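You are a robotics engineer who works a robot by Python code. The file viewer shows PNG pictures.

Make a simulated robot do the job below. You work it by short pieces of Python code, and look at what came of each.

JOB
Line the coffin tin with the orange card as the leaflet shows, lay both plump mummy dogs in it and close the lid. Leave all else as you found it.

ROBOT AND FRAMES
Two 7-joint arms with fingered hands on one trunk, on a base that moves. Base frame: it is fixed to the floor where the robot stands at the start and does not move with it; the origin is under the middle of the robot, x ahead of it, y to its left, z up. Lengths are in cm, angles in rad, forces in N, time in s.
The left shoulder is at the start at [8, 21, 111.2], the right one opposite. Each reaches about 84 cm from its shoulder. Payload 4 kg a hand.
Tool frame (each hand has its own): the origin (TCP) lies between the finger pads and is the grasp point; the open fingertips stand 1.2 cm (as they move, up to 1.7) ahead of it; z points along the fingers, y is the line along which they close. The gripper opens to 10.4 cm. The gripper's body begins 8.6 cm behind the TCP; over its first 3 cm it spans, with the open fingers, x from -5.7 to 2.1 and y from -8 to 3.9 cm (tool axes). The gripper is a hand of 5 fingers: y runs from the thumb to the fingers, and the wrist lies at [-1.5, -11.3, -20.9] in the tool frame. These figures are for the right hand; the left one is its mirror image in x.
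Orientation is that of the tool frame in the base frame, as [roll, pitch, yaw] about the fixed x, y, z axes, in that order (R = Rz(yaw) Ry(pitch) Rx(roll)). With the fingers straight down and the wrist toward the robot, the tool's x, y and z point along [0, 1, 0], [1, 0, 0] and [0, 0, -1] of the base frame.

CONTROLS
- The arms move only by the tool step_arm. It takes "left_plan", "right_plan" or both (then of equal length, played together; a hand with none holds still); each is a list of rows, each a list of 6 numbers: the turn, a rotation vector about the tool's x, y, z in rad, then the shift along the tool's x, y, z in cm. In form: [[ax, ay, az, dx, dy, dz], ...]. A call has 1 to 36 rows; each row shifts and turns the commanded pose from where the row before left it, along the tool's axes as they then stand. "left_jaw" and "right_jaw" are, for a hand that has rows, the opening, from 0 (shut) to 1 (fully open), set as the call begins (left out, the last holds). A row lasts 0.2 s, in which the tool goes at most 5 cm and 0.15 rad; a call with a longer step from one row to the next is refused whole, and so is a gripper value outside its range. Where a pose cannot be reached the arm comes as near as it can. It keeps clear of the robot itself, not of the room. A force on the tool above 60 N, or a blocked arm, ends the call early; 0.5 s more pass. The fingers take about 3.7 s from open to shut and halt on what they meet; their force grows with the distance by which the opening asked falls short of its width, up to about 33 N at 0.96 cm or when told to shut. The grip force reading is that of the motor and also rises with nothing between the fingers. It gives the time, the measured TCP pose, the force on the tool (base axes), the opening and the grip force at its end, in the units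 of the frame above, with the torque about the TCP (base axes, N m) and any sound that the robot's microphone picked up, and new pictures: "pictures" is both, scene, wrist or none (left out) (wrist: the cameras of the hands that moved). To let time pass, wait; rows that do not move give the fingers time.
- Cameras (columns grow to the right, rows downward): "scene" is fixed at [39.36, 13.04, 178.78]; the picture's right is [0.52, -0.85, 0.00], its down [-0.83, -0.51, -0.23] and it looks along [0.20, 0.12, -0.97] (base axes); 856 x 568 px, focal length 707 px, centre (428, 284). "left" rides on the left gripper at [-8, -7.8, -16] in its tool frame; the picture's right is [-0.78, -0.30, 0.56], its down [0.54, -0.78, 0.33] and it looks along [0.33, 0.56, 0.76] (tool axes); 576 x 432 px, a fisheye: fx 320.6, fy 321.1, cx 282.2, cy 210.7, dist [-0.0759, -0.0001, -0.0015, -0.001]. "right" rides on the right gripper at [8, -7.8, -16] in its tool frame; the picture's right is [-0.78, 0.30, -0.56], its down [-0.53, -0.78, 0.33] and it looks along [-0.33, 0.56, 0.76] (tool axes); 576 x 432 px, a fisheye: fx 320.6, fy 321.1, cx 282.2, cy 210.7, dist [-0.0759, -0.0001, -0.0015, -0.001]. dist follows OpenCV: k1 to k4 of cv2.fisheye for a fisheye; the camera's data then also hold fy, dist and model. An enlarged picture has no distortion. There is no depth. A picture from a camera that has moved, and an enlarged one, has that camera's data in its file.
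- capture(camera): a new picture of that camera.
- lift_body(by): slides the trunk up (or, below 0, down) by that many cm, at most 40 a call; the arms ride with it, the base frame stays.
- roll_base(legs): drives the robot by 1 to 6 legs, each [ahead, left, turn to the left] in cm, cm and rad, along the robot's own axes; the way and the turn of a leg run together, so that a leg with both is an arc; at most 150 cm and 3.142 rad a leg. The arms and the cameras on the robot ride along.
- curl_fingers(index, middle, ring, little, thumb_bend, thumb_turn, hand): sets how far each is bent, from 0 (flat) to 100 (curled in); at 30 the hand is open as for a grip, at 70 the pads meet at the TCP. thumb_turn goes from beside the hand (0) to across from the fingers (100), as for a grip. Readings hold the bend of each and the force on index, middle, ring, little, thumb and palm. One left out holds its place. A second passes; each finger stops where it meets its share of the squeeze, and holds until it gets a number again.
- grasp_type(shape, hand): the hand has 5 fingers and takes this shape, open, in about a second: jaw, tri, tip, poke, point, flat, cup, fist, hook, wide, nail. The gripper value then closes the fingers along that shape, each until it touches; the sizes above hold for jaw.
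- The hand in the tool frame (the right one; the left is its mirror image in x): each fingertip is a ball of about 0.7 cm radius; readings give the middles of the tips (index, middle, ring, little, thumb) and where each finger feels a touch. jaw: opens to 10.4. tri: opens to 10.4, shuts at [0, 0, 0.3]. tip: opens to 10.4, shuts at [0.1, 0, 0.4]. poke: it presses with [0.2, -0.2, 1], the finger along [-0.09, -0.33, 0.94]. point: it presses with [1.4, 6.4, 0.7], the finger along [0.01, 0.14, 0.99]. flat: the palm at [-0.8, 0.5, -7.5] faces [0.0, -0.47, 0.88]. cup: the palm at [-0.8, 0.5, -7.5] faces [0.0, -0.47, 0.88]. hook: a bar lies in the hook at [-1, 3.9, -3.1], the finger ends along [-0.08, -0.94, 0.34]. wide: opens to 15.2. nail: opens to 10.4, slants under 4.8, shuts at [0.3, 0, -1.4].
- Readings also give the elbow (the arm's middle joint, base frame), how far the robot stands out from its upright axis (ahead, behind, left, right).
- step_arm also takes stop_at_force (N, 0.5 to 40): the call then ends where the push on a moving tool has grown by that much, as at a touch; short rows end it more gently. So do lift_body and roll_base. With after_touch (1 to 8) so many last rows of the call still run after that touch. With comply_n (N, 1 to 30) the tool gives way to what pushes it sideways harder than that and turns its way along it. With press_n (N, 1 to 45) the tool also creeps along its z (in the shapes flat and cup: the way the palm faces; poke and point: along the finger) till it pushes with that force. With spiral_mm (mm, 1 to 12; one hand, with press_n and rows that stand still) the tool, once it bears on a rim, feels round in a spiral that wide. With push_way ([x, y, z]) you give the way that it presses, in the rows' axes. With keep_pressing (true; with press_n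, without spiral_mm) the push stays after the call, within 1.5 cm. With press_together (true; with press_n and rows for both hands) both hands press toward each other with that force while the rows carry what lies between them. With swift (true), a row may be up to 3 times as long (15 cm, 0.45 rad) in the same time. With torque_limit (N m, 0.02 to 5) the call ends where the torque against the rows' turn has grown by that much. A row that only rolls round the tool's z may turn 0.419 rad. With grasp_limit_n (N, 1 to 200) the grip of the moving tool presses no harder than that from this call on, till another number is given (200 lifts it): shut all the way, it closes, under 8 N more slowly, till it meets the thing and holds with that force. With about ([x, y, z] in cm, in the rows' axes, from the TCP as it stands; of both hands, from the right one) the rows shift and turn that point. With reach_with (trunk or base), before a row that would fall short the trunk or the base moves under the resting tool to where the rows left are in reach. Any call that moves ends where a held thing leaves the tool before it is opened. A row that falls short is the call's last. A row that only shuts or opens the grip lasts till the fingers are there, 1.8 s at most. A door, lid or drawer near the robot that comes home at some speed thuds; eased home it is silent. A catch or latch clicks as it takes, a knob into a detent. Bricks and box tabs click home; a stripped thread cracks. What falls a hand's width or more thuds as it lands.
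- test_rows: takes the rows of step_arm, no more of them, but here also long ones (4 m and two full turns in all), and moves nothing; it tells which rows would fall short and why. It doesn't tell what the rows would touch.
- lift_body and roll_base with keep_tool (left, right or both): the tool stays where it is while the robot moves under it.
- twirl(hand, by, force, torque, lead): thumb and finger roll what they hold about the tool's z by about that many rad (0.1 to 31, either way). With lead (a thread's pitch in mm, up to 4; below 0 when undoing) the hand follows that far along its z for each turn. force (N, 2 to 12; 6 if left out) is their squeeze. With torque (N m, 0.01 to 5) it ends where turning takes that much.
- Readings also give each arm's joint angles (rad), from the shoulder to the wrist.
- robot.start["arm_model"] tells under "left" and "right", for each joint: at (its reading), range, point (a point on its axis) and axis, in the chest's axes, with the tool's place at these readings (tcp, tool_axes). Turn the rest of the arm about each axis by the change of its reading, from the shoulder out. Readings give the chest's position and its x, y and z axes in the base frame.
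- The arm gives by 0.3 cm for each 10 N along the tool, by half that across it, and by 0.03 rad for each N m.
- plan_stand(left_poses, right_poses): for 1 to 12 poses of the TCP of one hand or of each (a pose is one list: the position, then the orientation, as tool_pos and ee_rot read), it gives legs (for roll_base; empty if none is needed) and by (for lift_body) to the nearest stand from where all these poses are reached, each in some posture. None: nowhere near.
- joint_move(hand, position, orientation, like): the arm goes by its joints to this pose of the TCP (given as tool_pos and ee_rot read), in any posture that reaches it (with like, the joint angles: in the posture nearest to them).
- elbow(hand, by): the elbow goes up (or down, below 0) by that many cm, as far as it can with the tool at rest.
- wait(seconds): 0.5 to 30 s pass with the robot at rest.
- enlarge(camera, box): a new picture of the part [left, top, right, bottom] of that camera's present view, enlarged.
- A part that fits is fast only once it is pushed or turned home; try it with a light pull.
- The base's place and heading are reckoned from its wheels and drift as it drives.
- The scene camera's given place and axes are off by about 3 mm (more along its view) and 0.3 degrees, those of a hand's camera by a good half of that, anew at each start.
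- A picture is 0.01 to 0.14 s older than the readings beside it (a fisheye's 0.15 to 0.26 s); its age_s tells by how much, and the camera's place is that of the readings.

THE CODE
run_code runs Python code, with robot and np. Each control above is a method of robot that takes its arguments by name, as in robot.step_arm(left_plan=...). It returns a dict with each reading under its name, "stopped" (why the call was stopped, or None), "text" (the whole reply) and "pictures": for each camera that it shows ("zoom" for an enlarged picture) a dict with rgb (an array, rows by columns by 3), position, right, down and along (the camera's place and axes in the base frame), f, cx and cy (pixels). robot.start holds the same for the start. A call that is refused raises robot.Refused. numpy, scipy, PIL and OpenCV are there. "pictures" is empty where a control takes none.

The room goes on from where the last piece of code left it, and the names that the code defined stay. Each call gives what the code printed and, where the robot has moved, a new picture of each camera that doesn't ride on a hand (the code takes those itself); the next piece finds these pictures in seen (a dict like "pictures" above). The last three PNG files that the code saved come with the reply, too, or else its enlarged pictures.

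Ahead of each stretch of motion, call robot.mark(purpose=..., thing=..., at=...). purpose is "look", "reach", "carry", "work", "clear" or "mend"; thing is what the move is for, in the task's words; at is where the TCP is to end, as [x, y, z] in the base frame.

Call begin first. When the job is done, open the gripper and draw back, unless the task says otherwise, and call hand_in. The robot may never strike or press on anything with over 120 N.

Request:
begin()

```text
The code runs in /workdir/runs/start0.
clock: 0.0
left_tool_pos: [36.23, 43.24, 95.88]
left_ee_rot: [-3.138, 0.004, 1.572]
left_wrist_force: [1.0, 0.5, -0.8]
left_wrist_torque: [0.0, 0.0, 0.02]
left_grip_width: 10.35
left_grasp_force: 0.0
left_shape: jaw
left_bend: [30.0, 30.0, 30.0, 30.0, 30.0, 97.0]
left_finger forces: [0.1, 0.0, 0.0, 0.1, 0.0, 0.1]
left_fingertips: [[-0.54, 5.87, 0.3], [1.03, 5.95, 0.46], [2.78, 6.0, 0.01], [4.27, 5.74, -1.92], [0.0, -5.88, 0.17]]
left_joint angles: [1.351, 0.843, -0.466, 1.986, 0.986, -2.012, -0.164]
left_elbow: [12.01, 41.88, 89.91]
right_tool_pos: [42.12, 7.34, 93.63]
right_ee_rot: [-3.14, 0.001, 1.571]
right_wrist_force: [0.9, 0.1, -0.4]
right_wrist_torque: [0.0, 0.01, 0.01]
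right_grip_width: 10.37
right_grasp_force: 0.1
right_shape: jaw
right_bend: [30.0, 30.0, 30.0, 30.0, 30.0, 97.0]
right_finger forces: [0.0, 0.0, 0.0, 0.1, 0.0, 0.1]
right_fingertips: [[0.63, 5.8, 0.27], [-1.12, 5.92, 0.34], [-2.8, 5.94, 0.05], [-4.33, 5.75, -1.9], [0.05, -5.97, 0.22]]
right_joint angles: [-0.925, 0.791, 0.072, 1.758, -0.588, -2.009, 0.461]
right_elbow: [19.7, -5.09, 88.47]
trunk travel left (down, up): [-48.7, 35.3]
robot x, y, heading: [-0.28, -0.06, 0.003]
stands out: [49.8, 27.0, 49.5, 30.0]
chest position: [0.24, 0.19, 111.28]
chest axes: [[1.0, 0.0, -0.0018], [0.0, 1.0, -0.0017], [0.0018, 0.0017, 1.0]]
at 0 s; pictures: scene
```

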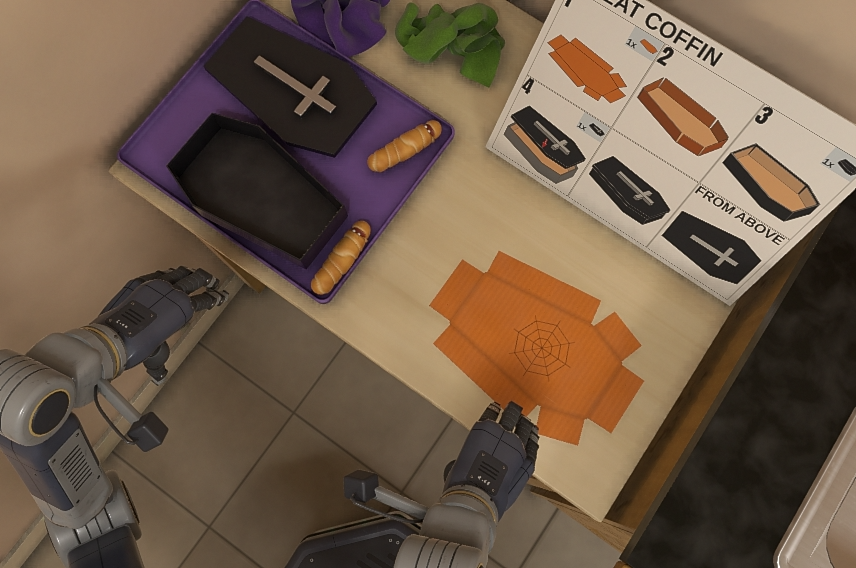

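```python
from PIL import Image
def sv(p,name):
    Image.fromarray(p['rgb'].astype(np.uint8)).save(name)
r=robot.enlarge(camera='scene',box=[480,0,856,310]); sv(r['pictures']['zoom'],'a.png')
r=robot.enlarge(camera='scene',box=[110,0,470,310]); sv(r['pictures']['zoom'],'b.png')
r=robot.enlarge(camera='scene',box=[410,230,670,470]); sv(r['pictures']['zoom'],'c.png')
print(r['text'])
print({k:v for k,v in r['pictures']['zoom'].items() if k!='rgb'}, r['pictures']['zoom']['rgb'].shape)
print(robot.start.keys())
print(robot.start['arm_model'])
```

```text
2.37 times; it has an f, cx and cy of its own
{'position': array([ 39.36,  13.04, 178.78]), 'right': array([ 0.5227, -0.8525,  0.    ]), 'down': array([-0.8288, -0.5082, -0.234 ]), 'along': array([ 0.1995,  0.1223, -0.9722]), 'f': 1674.1, 'cx': 162.9, 'cy': 127.8, 'age_s': 0.018} (568, 856, 3)
dict_keys(['stopped', 'text', 'clock', 'left_tool_pos', 'left_ee_rot', 'left_wrist_force', 'left_wrist_torque', 'left_grip_width', 'left_grasp_force', 'left_shape', 'left_bend', 'left_finger forces', 'left_fingertips', 'left_joint angles', 'left_elbow', 'right_tool_pos', 'right_ee_rot', 'right_wrist_force', 'right_wrist_torque', 'right_grip_width', 'right_grasp_force', 'right_shape', 'right_bend', 'right_finger forces', 'right_fingertips', 'right_joint angles', 'right_elbow', 'trunk travel left (down, up)', 'robot x, y, heading', 'stands out', 'chest position', 'chest axes', 'pictures', 'arm_model'])
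{'left': {'at': [1.35054, 0.84317, -0.46635, 1.98618, 0.98524, -2.01254, -0.16354], 'range': [[-1.8675, 1.8675], [-1.15192, 2.16421], [-2.56563, 2.56563], [0.03491, 2.56563], [-2.86234, 2.86234], [-2.00713, 2.00713], [-3.00197, 3.00197]], 'point': [[7.78, 20.79, 7.06], [7.8, 20.81, 0.06], [9.28, 27.37, -5.91], [11.59, 41.74, -21.18], [15.18, 41.41, -12.06], [24.42, 44.37, 5.88], [28.65, 44.38, 0.3]], 'axis': [[-0.0018, -0.0017, 1.0], [0.9758, -0.2185, 0.0014], [-0.1644, -0.7298, 0.6636], [0.8069, -0.4864, -0.3351], [-0.4528, -0.145, -0.8797], [0.1297, -0.9869, 0.0959], [-0.6039, -0.0019, 0.7971]], 'slides': [False, False, False, False, False, False, False], 'tcp': [35.82, 42.92, -15.02], 'tool_axes': [[0.0001, 1.0, 0.0025], [1.0, -0.0001, 0.0026], [0.0026, 0.0025, -1.0]]}, 'right': {'at': [-0.92485, 0.79063, 0.07208, 1.75824, -0.58748, -2.00905, 0.46059], 'range': [[-1.8675, 1.8675], [-1.15192, 2.16421], [-2.56563, 2.56563], [0.03491, 2.56563], [-2.86234, 2.86234], [-2.00713, 2.00713], [-3.00197, 3.00197]], 'point': [[7.78, -21.21, 6.99], [7.8, -21.19, -0.01], [11.66, -16.07, -6.33], [19.71, -5.16, -22.48], [22.44, -2.63, -13.41], [30.4, 5.55, 3.5], [34.63, 5.56, -2.08]], 'axis': [[0.0018, 0.0017, -1.0], [0.7985, -0.602, 0.0004], [0.4292, 0.5688, -0.7016], [0.766, -0.6408, -0.0509], [0.3902, 0.4006, 0.829], [0.3545, -0.8964, 0.2663], [0.6038, 0.002, -0.7971]], 'slides': [False, False, False, False, False, False, False], 'tcp': [41.8, 7.1, -17.39], 'tool_axes': [[-0.0002, 1.0, 0.0024], [1.0, 0.0002, 0.0025], [0.0025, 0.0024, -1.0]]}}
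at 0 s; pictures: a.png, b.png, c.png
```

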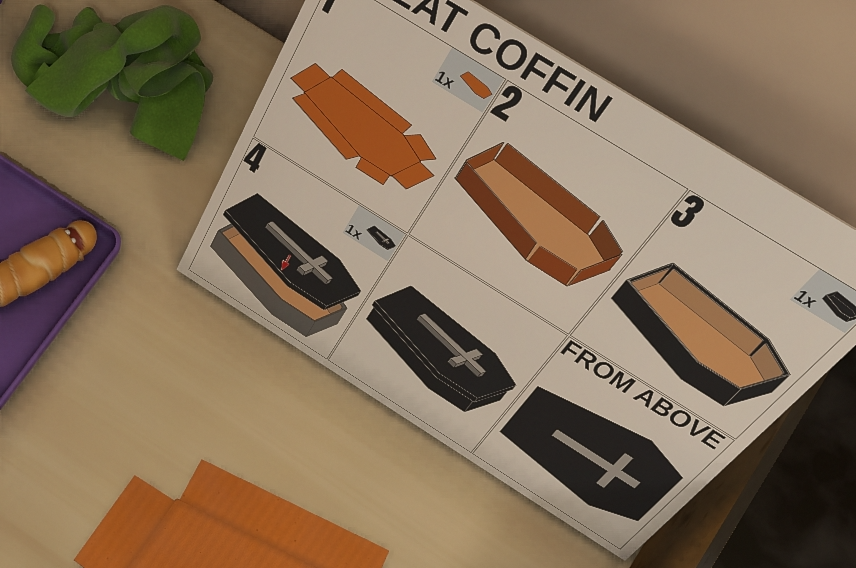

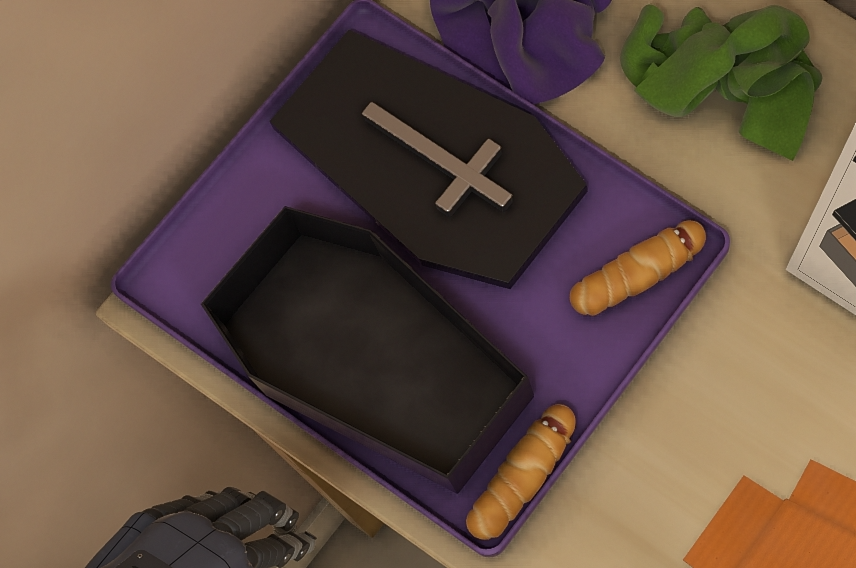

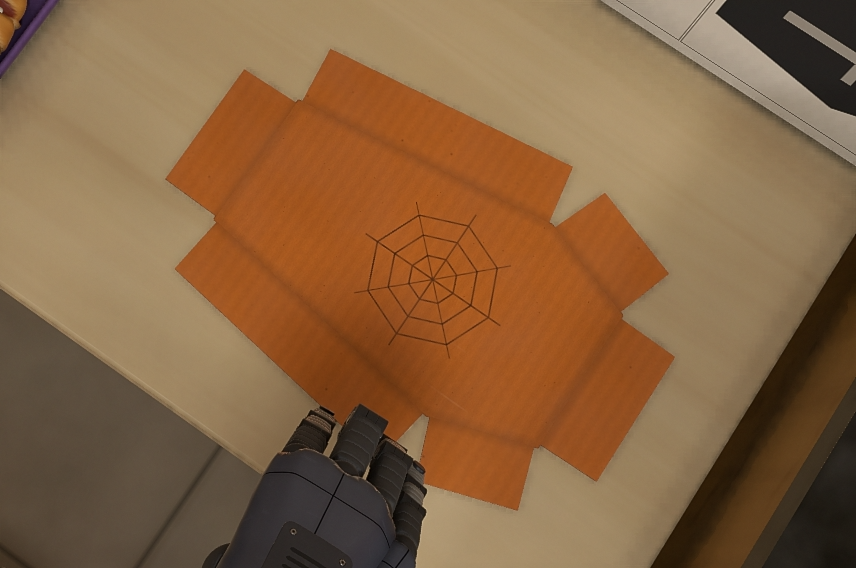

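```python
L0=robot.capture(camera='left')['pictures']['left']; R0=robot.capture(camera='right')['pictures']['right']
S0=robot.capture(camera='scene')['pictures']['scene']
def up(p,name,k=2):
    im=Image.fromarray(p['rgb'].astype(np.uint8)); im.resize((im.width*k,im.height*k),Image.LANCZOS).save(name)
up(L0,'a.png'); up(R0,'b.png')
print({k:v for k,v in L0.items() if k!='rgb'});print({k:v for k,v in R0.items() if k!='rgb'})
r=robot.enlarge(camera='scene',box=[530,10,740,170]); sv(r['pictures']['zoom'],'c.png')
```

```text
{'position': array([ 28.34,  35.3 , 112.01]), 'right': array([-0.2976, -0.7762, -0.5557]), 'down': array([-0.7777,  0.5347, -0.3303]), 'along': array([ 0.5536,  0.3339, -0.763 ]), 'f': 320.6, 'cx': 282.2, 'cy': 210.7, 'fy': 321.1, 'dist': array([-0.0759, -0.0001, -0.0015, -0.001 ]), 'model': 'fisheye', 'age_s': 0.23}
{'position': array([ 34.4 ,  15.41, 109.7 ]), 'right': array([ 0.2981, -0.7752,  0.5568]), 'down': array([-0.7769, -0.5361, -0.3303]), 'along': array([ 0.5546, -0.3341, -0.7621]), 'f': 320.6, 'cx': 282.2, 'cy': 210.7, 'fy': 321.1, 'dist': array([-0.0759, -0.0001, -0.0015, -0.001 ]), 'model': 'fisheye', 'age_s': 0.203}
at 0 s; pictures: a.png, b.png, c.png
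```

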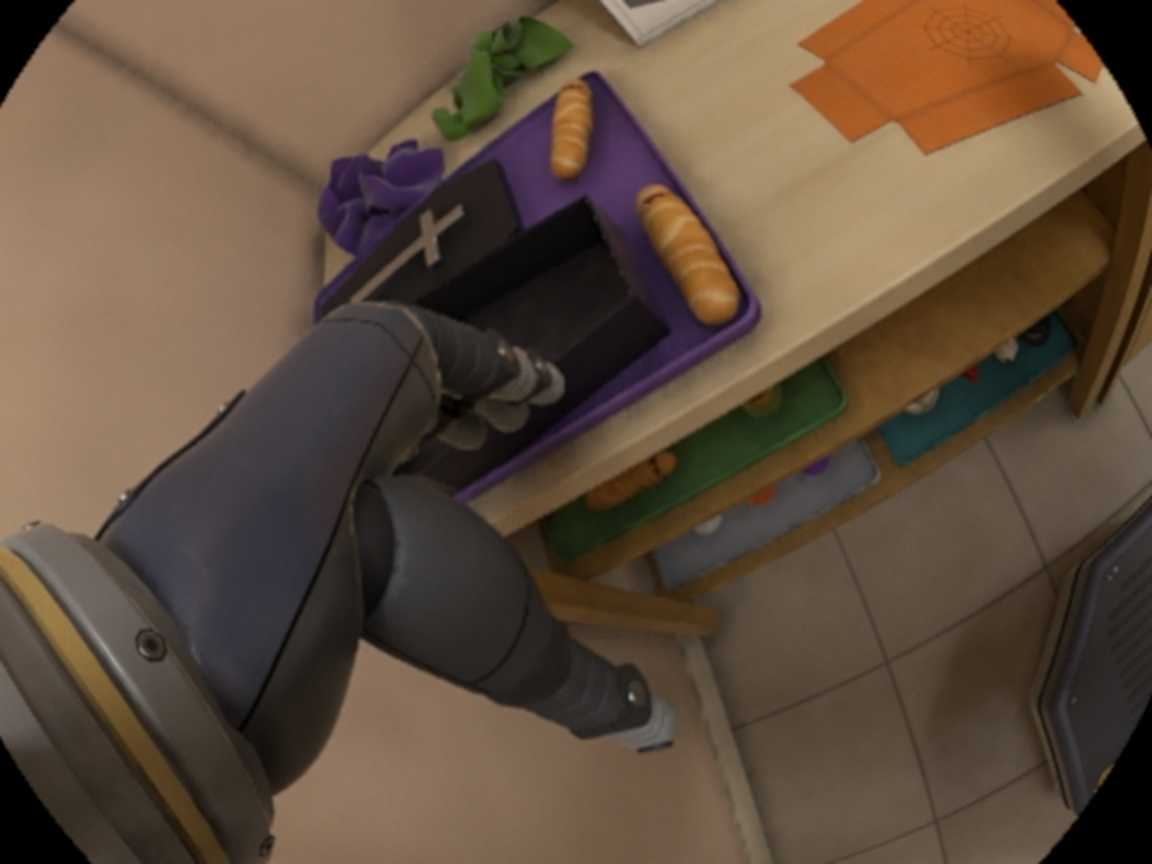

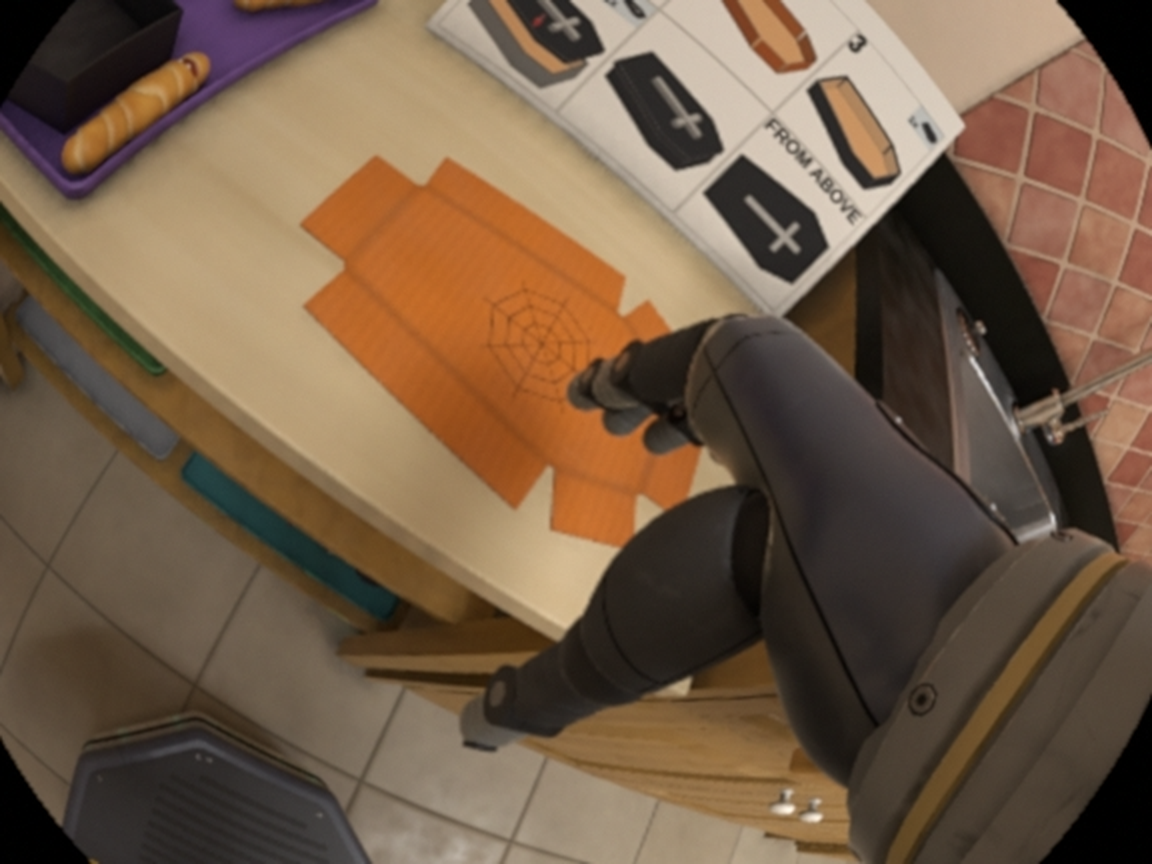

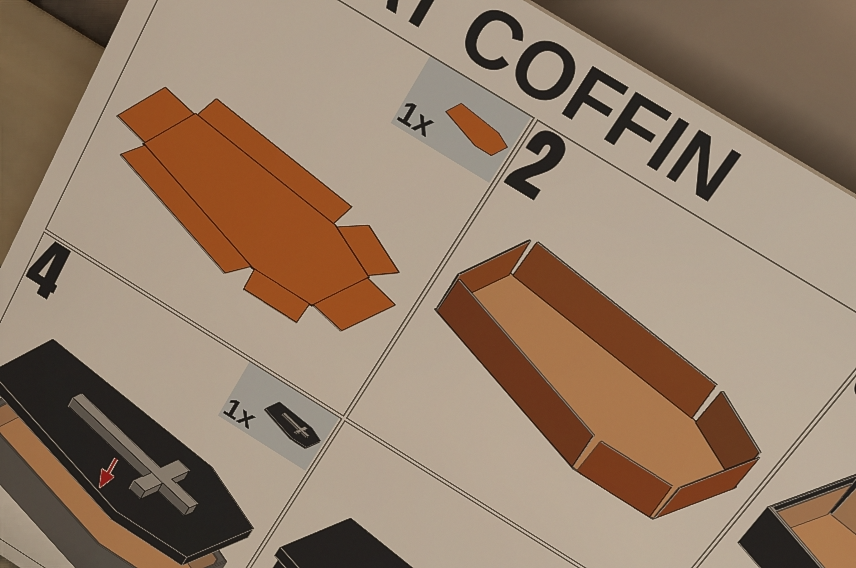

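```python
import cv2
np.set_printoptions(precision=2,suppress=True)
def ray(p,u,v):
    if p.get('model')=='fisheye':
        K=np.array([[p['f'],0,p['cx']],[0,p['fy'],p['cy']],[0,0,1.]])
        x,y=cv2.fisheye.undistortPoints(np.array([[[u,v]]],float),K,np.array(p['dist'],float))[0,0]
    else:
        x=(u-p['cx'])/p['f']; y=(v-p['cy'])/p.get('fy',p['f'])
    d=x*np.array(p['right'])+y*np.array(p['down'])+np.array(p['along'])
    return np.array(p['position'],float), d/np.linalg.norm(d)
def onz(p,u,v,z):
    o,d=ray(p,u,v); return o+d*(z-o[2])/d[2]
def tri(*obs):
    A=np.zeros((3,3));b=np.zeros(3);rs=[]
    for p,u,v in obs:
        o,d=ray(p,u,v);M=np.eye(3)-np.outer(d,d);A+=M;b+=M@o;rs.append((o,M))
    X=np.linalg.solve(A,b)
    return X,[round(float(np.linalg.norm(M@(X-o))),2) for o,M in rs]
def proj(p,X):
    X=np.atleast_2d(np.array(X,float))-np.array(p['position'])
    c=np.stack([X@np.array(p['right']),X@np.array(p['down']),X@np.array(p['along'])],1)
    if p.get('model')=='fisheye':
        r=np.hypot(c[:,0],c[:,1]);th=np.arctan2(r,c[:,2]);k=p['dist']
        td=th*(1+k[0]*th**2+k[1]*th**4+k[2]*th**6+k[3]*th**8)
        return np.stack([p['cx']+p['f']*td*c[:,0]/r,p['cy']+p['fy']*td*c[:,1]/r],1)
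    return np.stack([p['cx']+p['f']*c[:,0]/c[:,2],p['cy']+p['f']*c[:,1]/c[:,2]],1)
Zc=robot.enlarge(camera='scene',box=[410,230,670,470])['pictures']['zoom']
Zb=robot.enlarge(camera='scene',box=[110,0,470,310])['pictures']['zoom']
for s,r_,l in [((245,69),(376,155),(791,86)),((166,179),(301,224),(852,141)),((175,268),(304,305),(926,154)),((331,49),(446,157),(798,44)),((573,167),(626,277),None),((605,193),(649,300),None),((432,279),(540,343),(967,32))]:
    print(tri((Zc,*s),(R0,r_[0]/2,r_[1]/2)), tri((Zc,*s),(L0,l[0]/2,l[1]/2)) if l else '')
for nm,s,l in [('tin foot far top',(526,376),(587,196)),('tin foot near top',(448,478),(633,296)),('tin foot near bot',(457,492),(669,329))]:
    print(nm,tri((Zb,*s),(L0,l[0]/2,l[1]/2)))
def gam(p,name,g=0.5,k=1):
    a=(255*(p['rgb']/255.)**g).astype(np.uint8); im=Image.fromarray(a)
    if k!=1: im=im.resize((int(im.width*k),int(im.height*k)),Image.LANCZOS)
    im.save(name)
Zt=robot.enlarge(camera='scene',box=[155,105,365,275])['pictures']['zoom']; gam(Zt,'a.png',k=1.5)
Zl=robot.enlarge(camera='scene',box=[190,5,400,165])['pictures']['zoom']; gam(Zl,'b.png',k=1.5)
ZL=robot.enlarge(camera='left',box=[150,30,390,210])['pictures']['zoom']; gam(ZL,'c.png',k=2)
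```

```text
(array([65.65, 22.58, 79.41]), [0.6, 0.6]) (array([64.86, 22.53, 80.87]), [0.58, 0.58])
(array([57.26, 23.09, 79.38]), [0.64, 0.64]) (array([56.44, 23.04, 81.32]), [0.57, 0.57])
(array([52.83, 19.76, 79.46]), [0.65, 0.65]) (array([52.11, 19.85, 81.42]), [0.56, 0.56])
(array([69.38, 18.68, 79.65]), [0.62, 0.62]) (array([68.63, 18.74, 81.04]), [0.55, 0.55])
(array([70.18,  2.58, 80.3 ]), [0.58, 0.58]) 
(array([69.7 ,  0.2 , 80.39]), [0.61, 0.61]) 
(array([59.82,  6.52, 80.39]), [0.56, 0.56]) (array([59.51,  6.8 , 81.3 ]), [0.44, 0.44])
tin foot far top (array([61.85, 40.14, 85.55]), [0.56, 0.56])
tin foot near top (array([52.09, 40.75, 85.62]), [0.49, 0.49])
tin foot near bot (array([52.04, 40.68, 81.41]), [0.61, 0.61])
at 0 s; pictures: a.png, b.png, c.png
```

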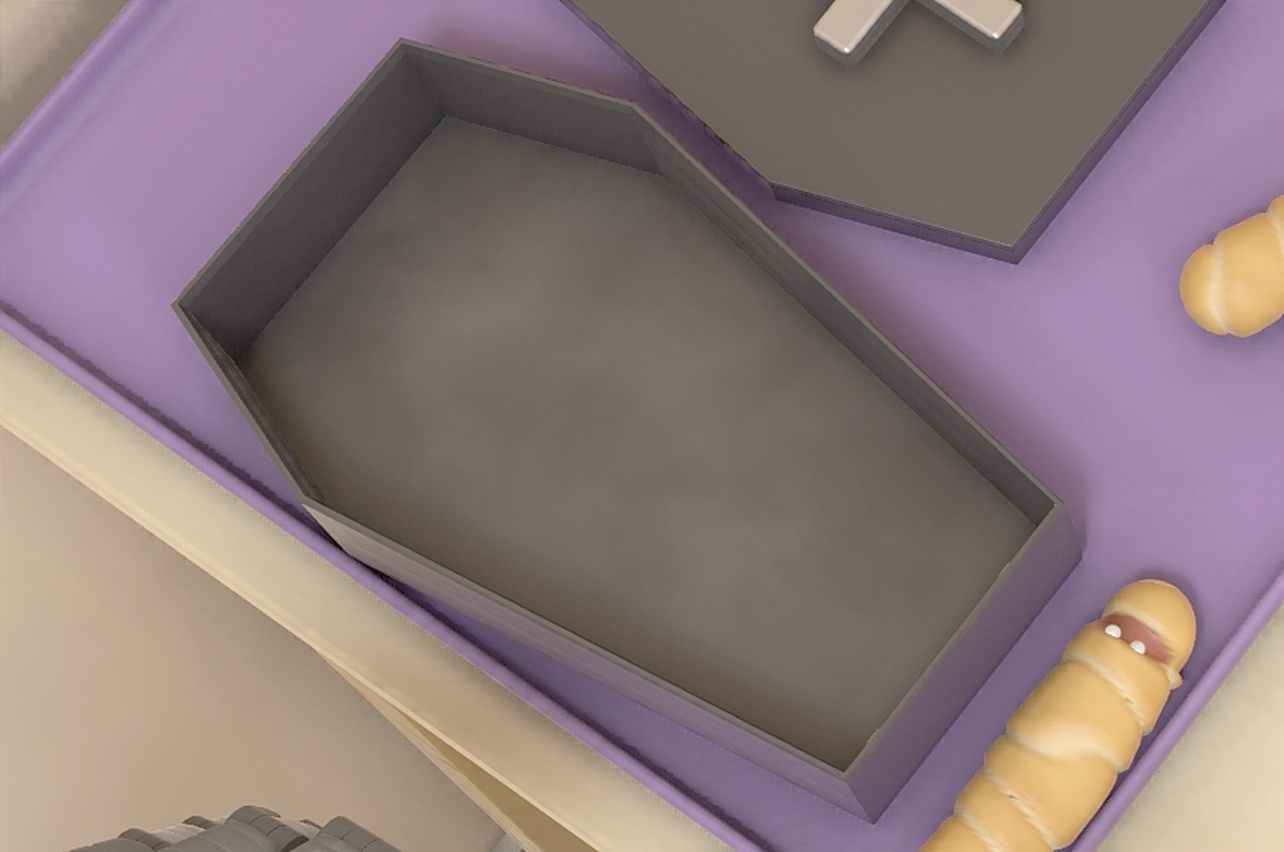

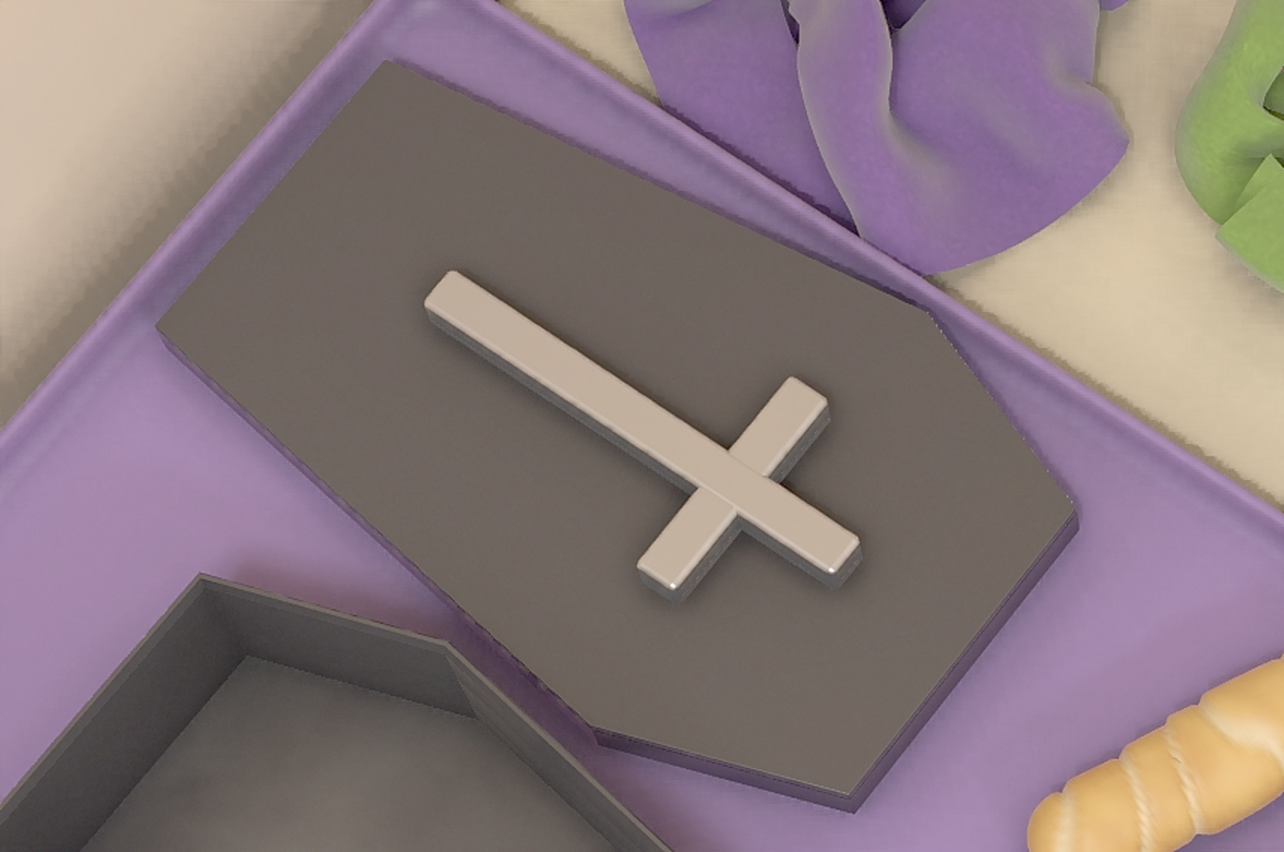

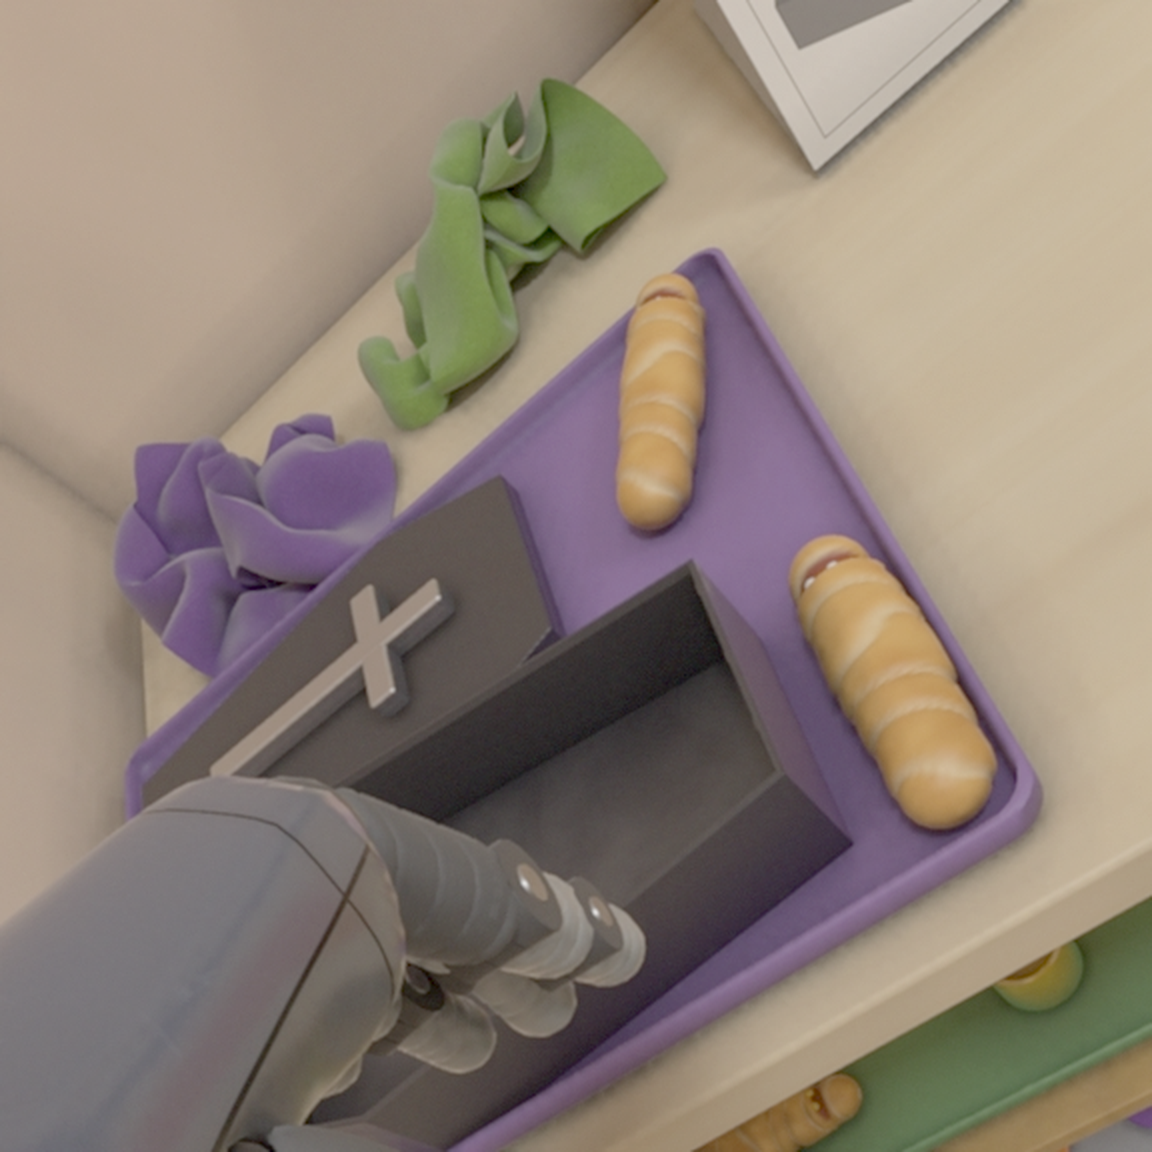

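```python
ZRc=robot.enlarge(camera='right',box=[140,65,360,285])['pictures']['zoom']; gam(ZRc,'a.png',g=1,k=2)
ZLc=robot.enlarge(camera='left',box=[390,0,560,100])['pictures']['zoom']; gam(ZLc,'b.png',g=1,k=2)
ZLs=robot.enlarge(camera='left',box=[260,160,460,310])['pictures']['zoom']; gam(ZLs,'c.png',g=.7,k=2)
print(ZRc['rgb'].shape,ZLc['rgb'].shape,Zt['rgb'].shape,ZL['rgb'].shape)
```

```text
(576, 576, 3) (576, 576, 3) (568, 856, 3) (576, 576, 3)
at 0 s; pictures: a.png, b.png, c.png
```

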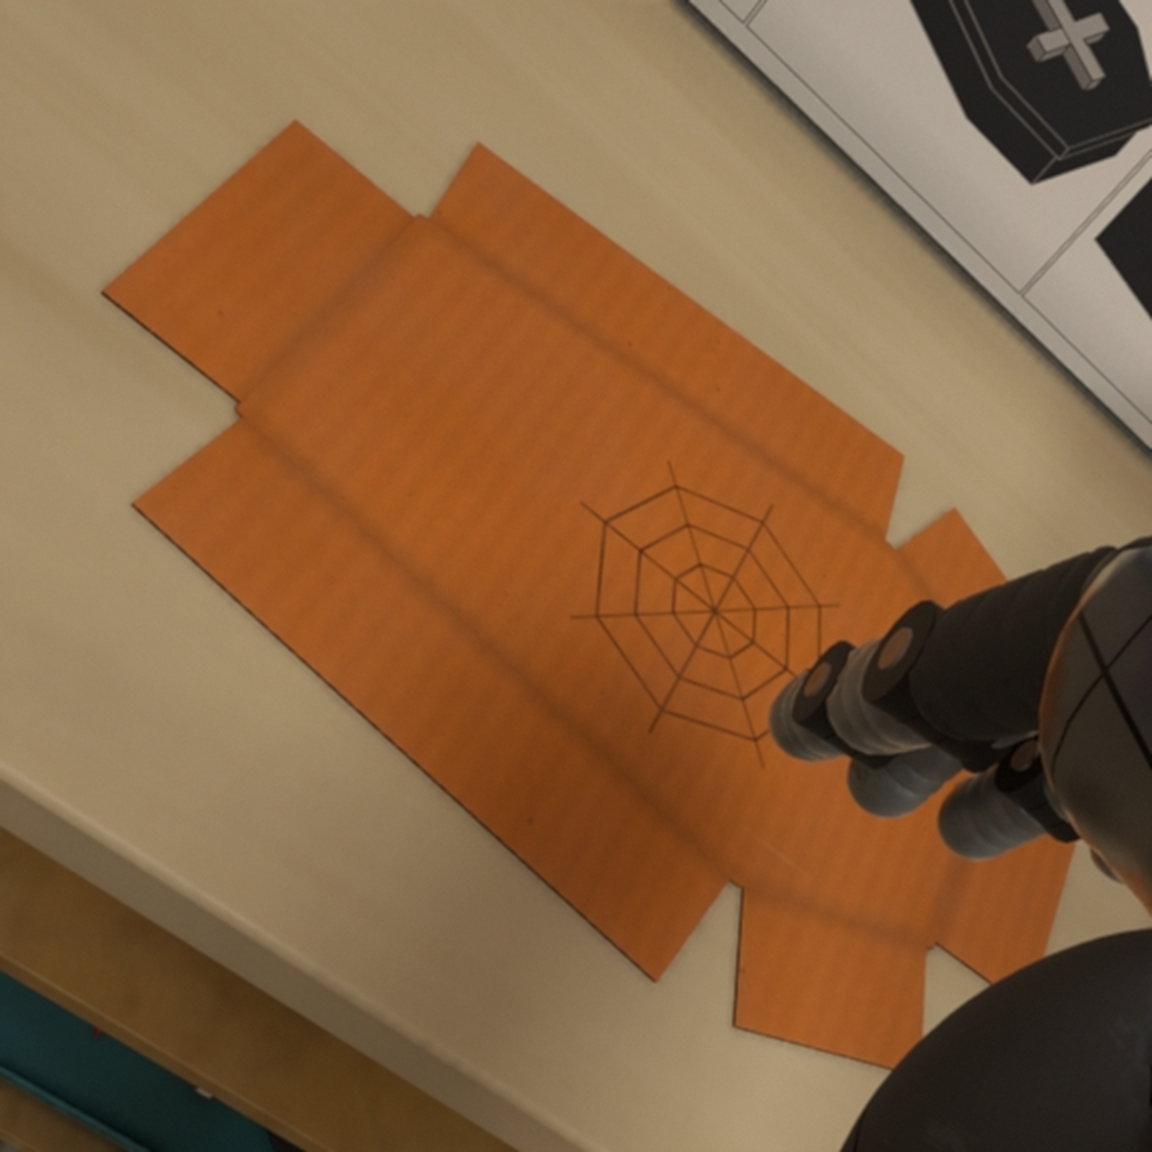

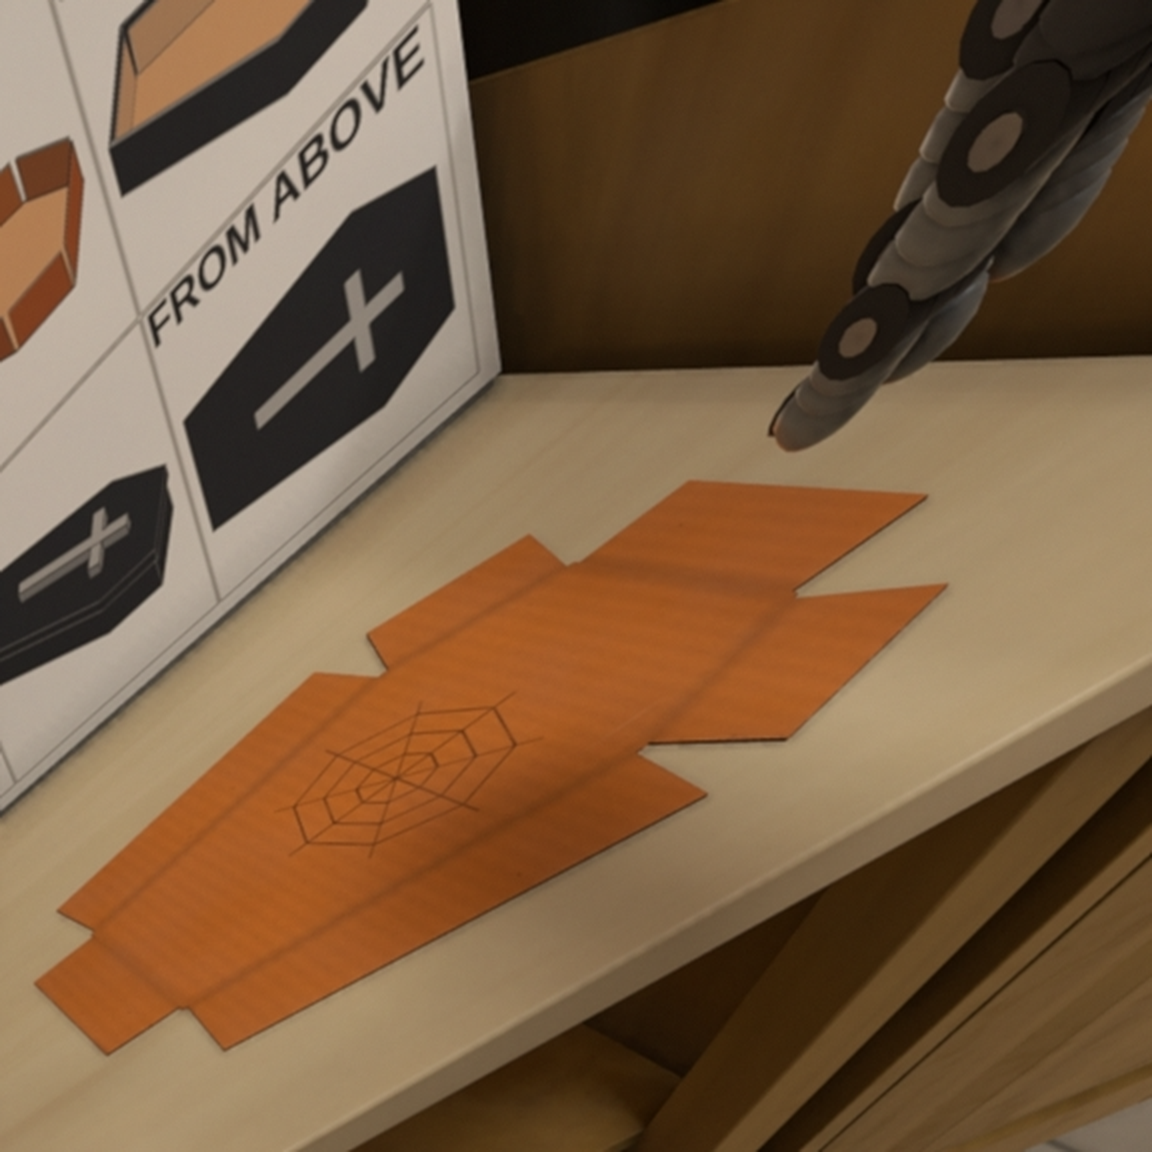

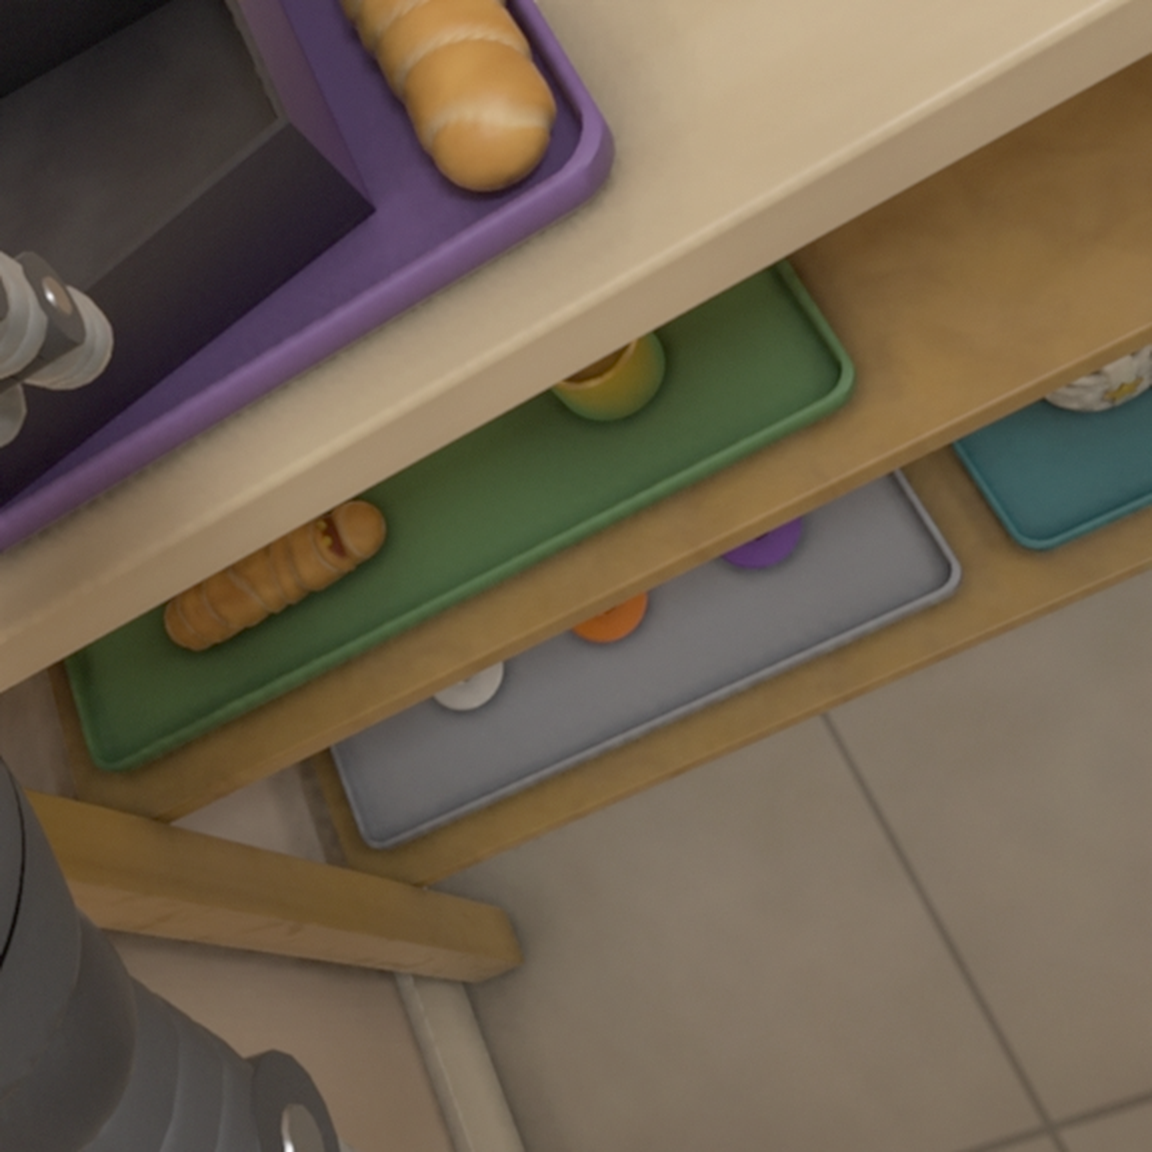

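```python
from scipy.optimize import least_squares
from scipy.spatial.transform import Rotation as Rot
def s15(u,v): return ((u+.5)/1.5-.5,(v+.5)/1.5-.5)
def s2(u,v): return ((u+.5)/2-.5,(v+.5)/2-.5)
# obs: name -> list of (cam, pic, u,v)
OB={}
def add(n,c,p,uv): OB.setdefault(n,[]).append((c,p,uv[0],uv[1]))
card={'f_far':((245,69),(296,120),(35,984)),'f_near':((166,179),(102,292),(107,1053)),
'ln_f':((175,268),(132,504),(224,1049)),'lf_f':((331,49),(478,142),(57,910)),
'lf_s':((573,167),(905,456),(315,672)),'sf_s':((605,193),(955,508),(367,635)),
'sf_h':((668,273),None,(529,535)),'h_far':((675,356),None,(692,480)),'h_near':((598,481),None,(928,495)),
'sn_h':((518,510),None,(948,584)),'sn_s':(None,(734,1025),(788,738)),'ln_s':(None,(656,980),(707,794)),'web':((432,279),(715,610),(396,778))}
for n,(s,r_,l) in card.items():
    if s: add('c_'+n,'S',Zc,s)
    if r_: add('c_'+n,'R',ZRc,s2(*r_))
    if l: add('c_'+n,'L',ZLc,s2(*l))
add('t_ff','S',Zt,s15(1063,502)); add('t_ff','L',ZL,s2(692,559))
add('t_fn','S',Zt,s15(846,781)); add('t_fn','L',ZL,s2(783,772))
add('t_fnb','S',Zt,s15(873,823)); add('t_fnb','L',ZL,s2(853,844))
add('l_hf','S',Zl,s15(1075,507)); add('l_hf','L',ZL,s2(501,476))
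add('x_hf','S',Zl,s15(861,540)); add('x_hf','L',ZL,s2(435,578))
add('x_nf','S',Zl,s15(637,564)); add('x_nf','L',ZL,s2(371,708))
add('x_ff','S',Zl,s15(792,376)); add('x_ff','L',ZL,s2(350,600))
def corr(p,c):
    q=dict(p); A=np.stack([p['right'],p['down'],p['along']],1); R=Rot.from_rotvec(c[3:]).as_matrix()
    q['position']=np.array(p['position'])+c[:3]; B=R@A
    q['right'],q['down'],q['along']=B[:,0],B[:,1],B[:,2]; return q
names=list(OB)
X0=np.array([tri(*[(p,u,v) for c,p,u,v in OB[n]])[0] for n in names])
for n in names:
    o=[(p,u,v) for c,p,u,v in OB[n] if c!='S']
    if len(o)==2: print(n,tri(*o))
def res(x):
    C={'S':x[:6],'L':x[6:12],'R':x[12:18]}; zt=x[18]; X=x[19:].reshape(-1,3); out=[]
    for n,P in zip(names,X):
        for c,p,u,v in OB[n]: out+=list((proj(corr(p,C[c]),P)[0]-[u,v])/0.8)
        if n.startswith('c_'): out.append((P[2]-zt)/0.05)
    out+=list(C['S']/[.3,.3,.5,.005,.005,.005])+list(C['L']/[.18,.18,.18,.003,.003,.003])+list(C['R']/[.18,.18,.18,.003,.003,.003])
    return np.array(out)
so=least_squares(res,np.r_[np.zeros(18),80,X0.ravel()])
x=so.x; print(so.cost, np.round(x[:18],4).tolist(), x[18]); 
cov=np.linalg.inv(so.jac.T@so.jac); print(np.sqrt(np.diag(cov))[18:25])
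for n,P in zip(names,x[19:].reshape(-1,3)): print(n,P)
CS=x[:6].copy()
```

```text
c_f_far (array([65.09, 21.84, 80.18]), [0.1, 0.1])
c_f_near (array([56.71, 22.33, 80.37]), [0.16, 0.16])
c_ln_f (array([52.35, 19.05, 80.4 ]), [0.12, 0.12])
c_lf_f (array([68.91, 18.04, 80.32]), [0.17, 0.17])
c_lf_s (array([69.86,  2.11, 80.63]), [0.19, 0.19])
c_sf_s (array([69.57, -0.31, 80.51]), [0.17, 0.17])
c_sn_s (array([48.86,  1.23, 80.93]), [0.05, 0.05])
c_ln_s (array([48.84,  3.55, 80.85]), [0.05, 0.05])
c_web (array([59.57,  5.94, 80.71]), [0.13, 0.13])
10.587679849748104 [-0.121, -0.4076, -0.006, -0.0078, 0.0014, 0.0032, 0.1057, 0.0424, -0.2198, 0.0011, 0.0006, -0.0009, -0.0621, 0.1044, 0.2205, 0.0009, -0.0009, 0.0006] 80.37077423602571
[0.28 0.27 0.15 0.28 0.22 0.15 0.28]
c_f_far [64.99 21.98 80.35]
c_f_near [56.66 22.48 80.38]
c_ln_f [52.35 19.2  80.37]
c_lf_f [68.85 18.17 80.37]
c_lf_s [70.16  2.06 80.37]
c_sf_s [69.78 -0.32 80.34]
c_sf_h [67.47 -5.81 80.38]
c_h_far [63.31 -8.48 80.39]
c_h_near [54.67 -7.98 80.35]
c_sn_h [50.81 -4.85 80.36]
c_sn_s [49.17  0.98 80.38]
c_ln_s [49.1   3.39 80.38]
c_web [59.81  5.91 80.4 ]
t_ff [61.63 39.53 85.45]
t_fn [51.82 40.17 85.48]
t_fnb [51.82 40.18 80.84]
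l_hf [78.92 45.57 81.88]
x_hf [74.42 49.63 83.16]
x_nf [70.57 54.51 83.11]
x_ff [77.55 53.99 83.25]
at 0 s; pictures: none, as the robot has not moved
```

```python
def SC(p): return corr(p,CS)
def show(nm,P):
    P=np.array(P); print(nm); print(P); print(' edges',np.linalg.norm(np.roll(P,-1,0)-P,axis=1))
# order: foot near, foot far, shoulder far, head far, head near, shoulder near
tin_o=np.array([onz(SC(Zt),*s15(*q),85.46) for q in [(846,781),(1063,502),(637,101),(401,38),(171,305),(304,499)]]); show('tin outer',tin_o)
tin_i=np.array([onz(SC(Zt),*s15(*q),85.46) for q in [(845,772),(1055,502),(633,107),(403,45),(179,305),(309,495)]]); show('tin inner',tin_i)
lid=np.array([onz(SC(Zl),*s15(*q),81.9) for q in [(155,326),(385,60),(931,311),(1075,507),(851,794),(592,727)]]); show('lid',lid)
cb=np.array([onz(SC(Zc),*q,80.37) for q in [(214,219),(299,99),(553,224),(623,316),(537,448),(425,415)]]); show('card base',cb)
cross=np.array([onz(SC(Zl),*s15(*q),83.15) for q in [(423,303),(452,269),(861,540),(833,575),(637,564),(674,590),(828,401),(792,376)]]); show('cross',cross)
for nm,P in [('tin',tin_o),('lid',lid),('card',cb)]:
    f=(P[0]+P[1])/2;h=(P[3]+P[4])/2;d=h-f
    print(nm,'foot',f,'head',h,'mid',(f+h)/2,'len',np.linalg.norm(d),'ang',np.degrees(np.arctan2(d[1],d[0])),'w',np.linalg.norm(P[2]-P[5]))
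print('floor corners', [onz(SC(Zt),*s15(445,116),z) for z in (80.8,81,81.2)])
print('table edge',[onz(SC(S0),*q,80.3) for q in [(109,171),(300,311),(470,431),(601,521),(729,310),(540,20)]])
print('tray',[onz(SC(Zb),*q,81.5) for q in [(110,290),(490,558),(733,237),(360,-3)]])
print('dog1',[onz(SC(Zb),*q,82.5) for q in [(478,538),(566,406),(505,460),(541,484)]])
print('dog2',[onz(SC(Zb),*q,82.5) for q in [(573,305),(704,229),(626,252),(648,289)]])
print('leaflet',[onz(SC(S0),*q,80.5) for q in [(487,147),(729,304)]], tri((SC(S0),856,183),(R0,963/2,126/2)))
Z=robot.enlarge(camera='scene',box=[490,80,690,240])['pictures']['zoom']; gam(Z,'a.png',g=.7,k=1.5)
Z=robot.enlarge(camera='scene',box=[700,100,856,240])['pictures']['zoom']; gam(Z,'b.png',g=.7,k=1.5)
Z=robot.enlarge(camera='left',box=[200,70,290,140])['pictures']['zoom']; gam(Z,'c.png',g=.5,k=2)
```

```text
tin outer
[[51.82 40.17 85.46]
 [61.64 39.55 85.46]
 [65.32 56.48 85.46]
 [63.37 63.32 85.46]
 [53.32 64.02 85.46]
 [50.63 57.46 85.46]]
 edges [ 9.83 17.32  7.12 10.08  7.09 17.33]
tin inner
[[52.02 40.34 85.46]
 [61.52 39.74 85.46]
 [65.11 56.47 85.46]
 [63.22 63.15 85.46]
 [53.44 63.83 85.46]
 [50.79 57.41 85.46]]
 edges [ 9.52 17.11  6.94  9.81  6.94 17.12]
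lid
[[69.85 70.8  81.9 ]
 [80.29 70.16 81.9 ]
 [81.89 52.34 81.9 ]
 [78.91 45.56 81.9 ]
 [68.35 46.13 81.9 ]
 [66.23 53.32 81.9 ]]
 edges [10.46 17.89  7.41 10.57  7.49 17.85]
card base
[[56.09 18.77 80.37]
 [65.11 18.22 80.37]
 [66.47  1.41 80.37]
 [63.82 -4.74 80.37]
 [54.44 -4.11 80.37]
 [52.67  2.34 80.37]]
 edges [ 9.04 16.86  6.7   9.4   6.69 16.78]
cross
[[74.01 64.08 83.15]
 [75.31 64.   83.15]
 [74.43 49.63 83.15]
 [73.14 49.7  83.15]
 [70.56 54.48 83.15]
 [70.45 53.17 83.15]
 [77.48 52.74 83.15]
 [77.59 54.03 83.15]]
 edges [ 1.31 14.4   1.29  5.43  1.31  7.05  1.29 10.68]
tin foot [56.73 39.86 85.46] head [58.35 63.67 85.46] mid [57.54 51.77 85.46] len 23.865527473903647 ang 86.11183744574147 w 14.73237648943447
lid foot [75.07 70.48 81.9 ] head [73.63 45.85 81.9 ] mid [74.35 58.16 81.9 ] len 24.673780086196455 ang -93.33617148618282 w 15.685469082542772
card foot [60.6  18.49 80.37] head [59.13 -4.42 80.37] mid [59.86  7.03 80.37] len 22.96459471713318 ang -93.66470970542474 w 13.836449881653735
floor corners [array([63.2 , 63.25, 80.8 ]), array([63.15, 63.15, 81.  ]), array([63.11, 63.05, 81.2 ])]
table edge [array([48.99, 73.52, 80.3 ]), array([46.36, 37.65, 80.3 ]), array([44.74,  8.61, 80.3 ]), array([ 43.85, -12.2 ,  80.3 ]), array([ 78.55, -14.07,  80.3 ]), array([104.72,  31.72,  80.3 ])]
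tray [array([51.04, 73.08, 81.5 ]), array([48.8 , 35.02, 81.5 ]), array([81.37, 33.  , 81.5 ]), array([83.54, 71.39, 81.5 ])]
dog1 [array([49.51, 36.43, 82.5 ]), array([61.88, 36.46, 82.5 ]), array([55.73, 38.08, 82.5 ]), array([55.59, 34.68, 82.5 ])]
dog2 [array([69.23, 40.55, 82.5 ]), array([80.3 , 35.13, 82.5 ]), array([75.3, 39.4, 82.5]), array([73.53, 36.22, 82.5 ])]
leaflet [array([81.77, 27.84, 80.5 ]), array([ 79.25, -13.63,  80.5 ])] (array([ 88.33, -12.25, 106.42]), [0.34, 0.34])
at 0 s; pictures: a.png, b.png, c.png
```

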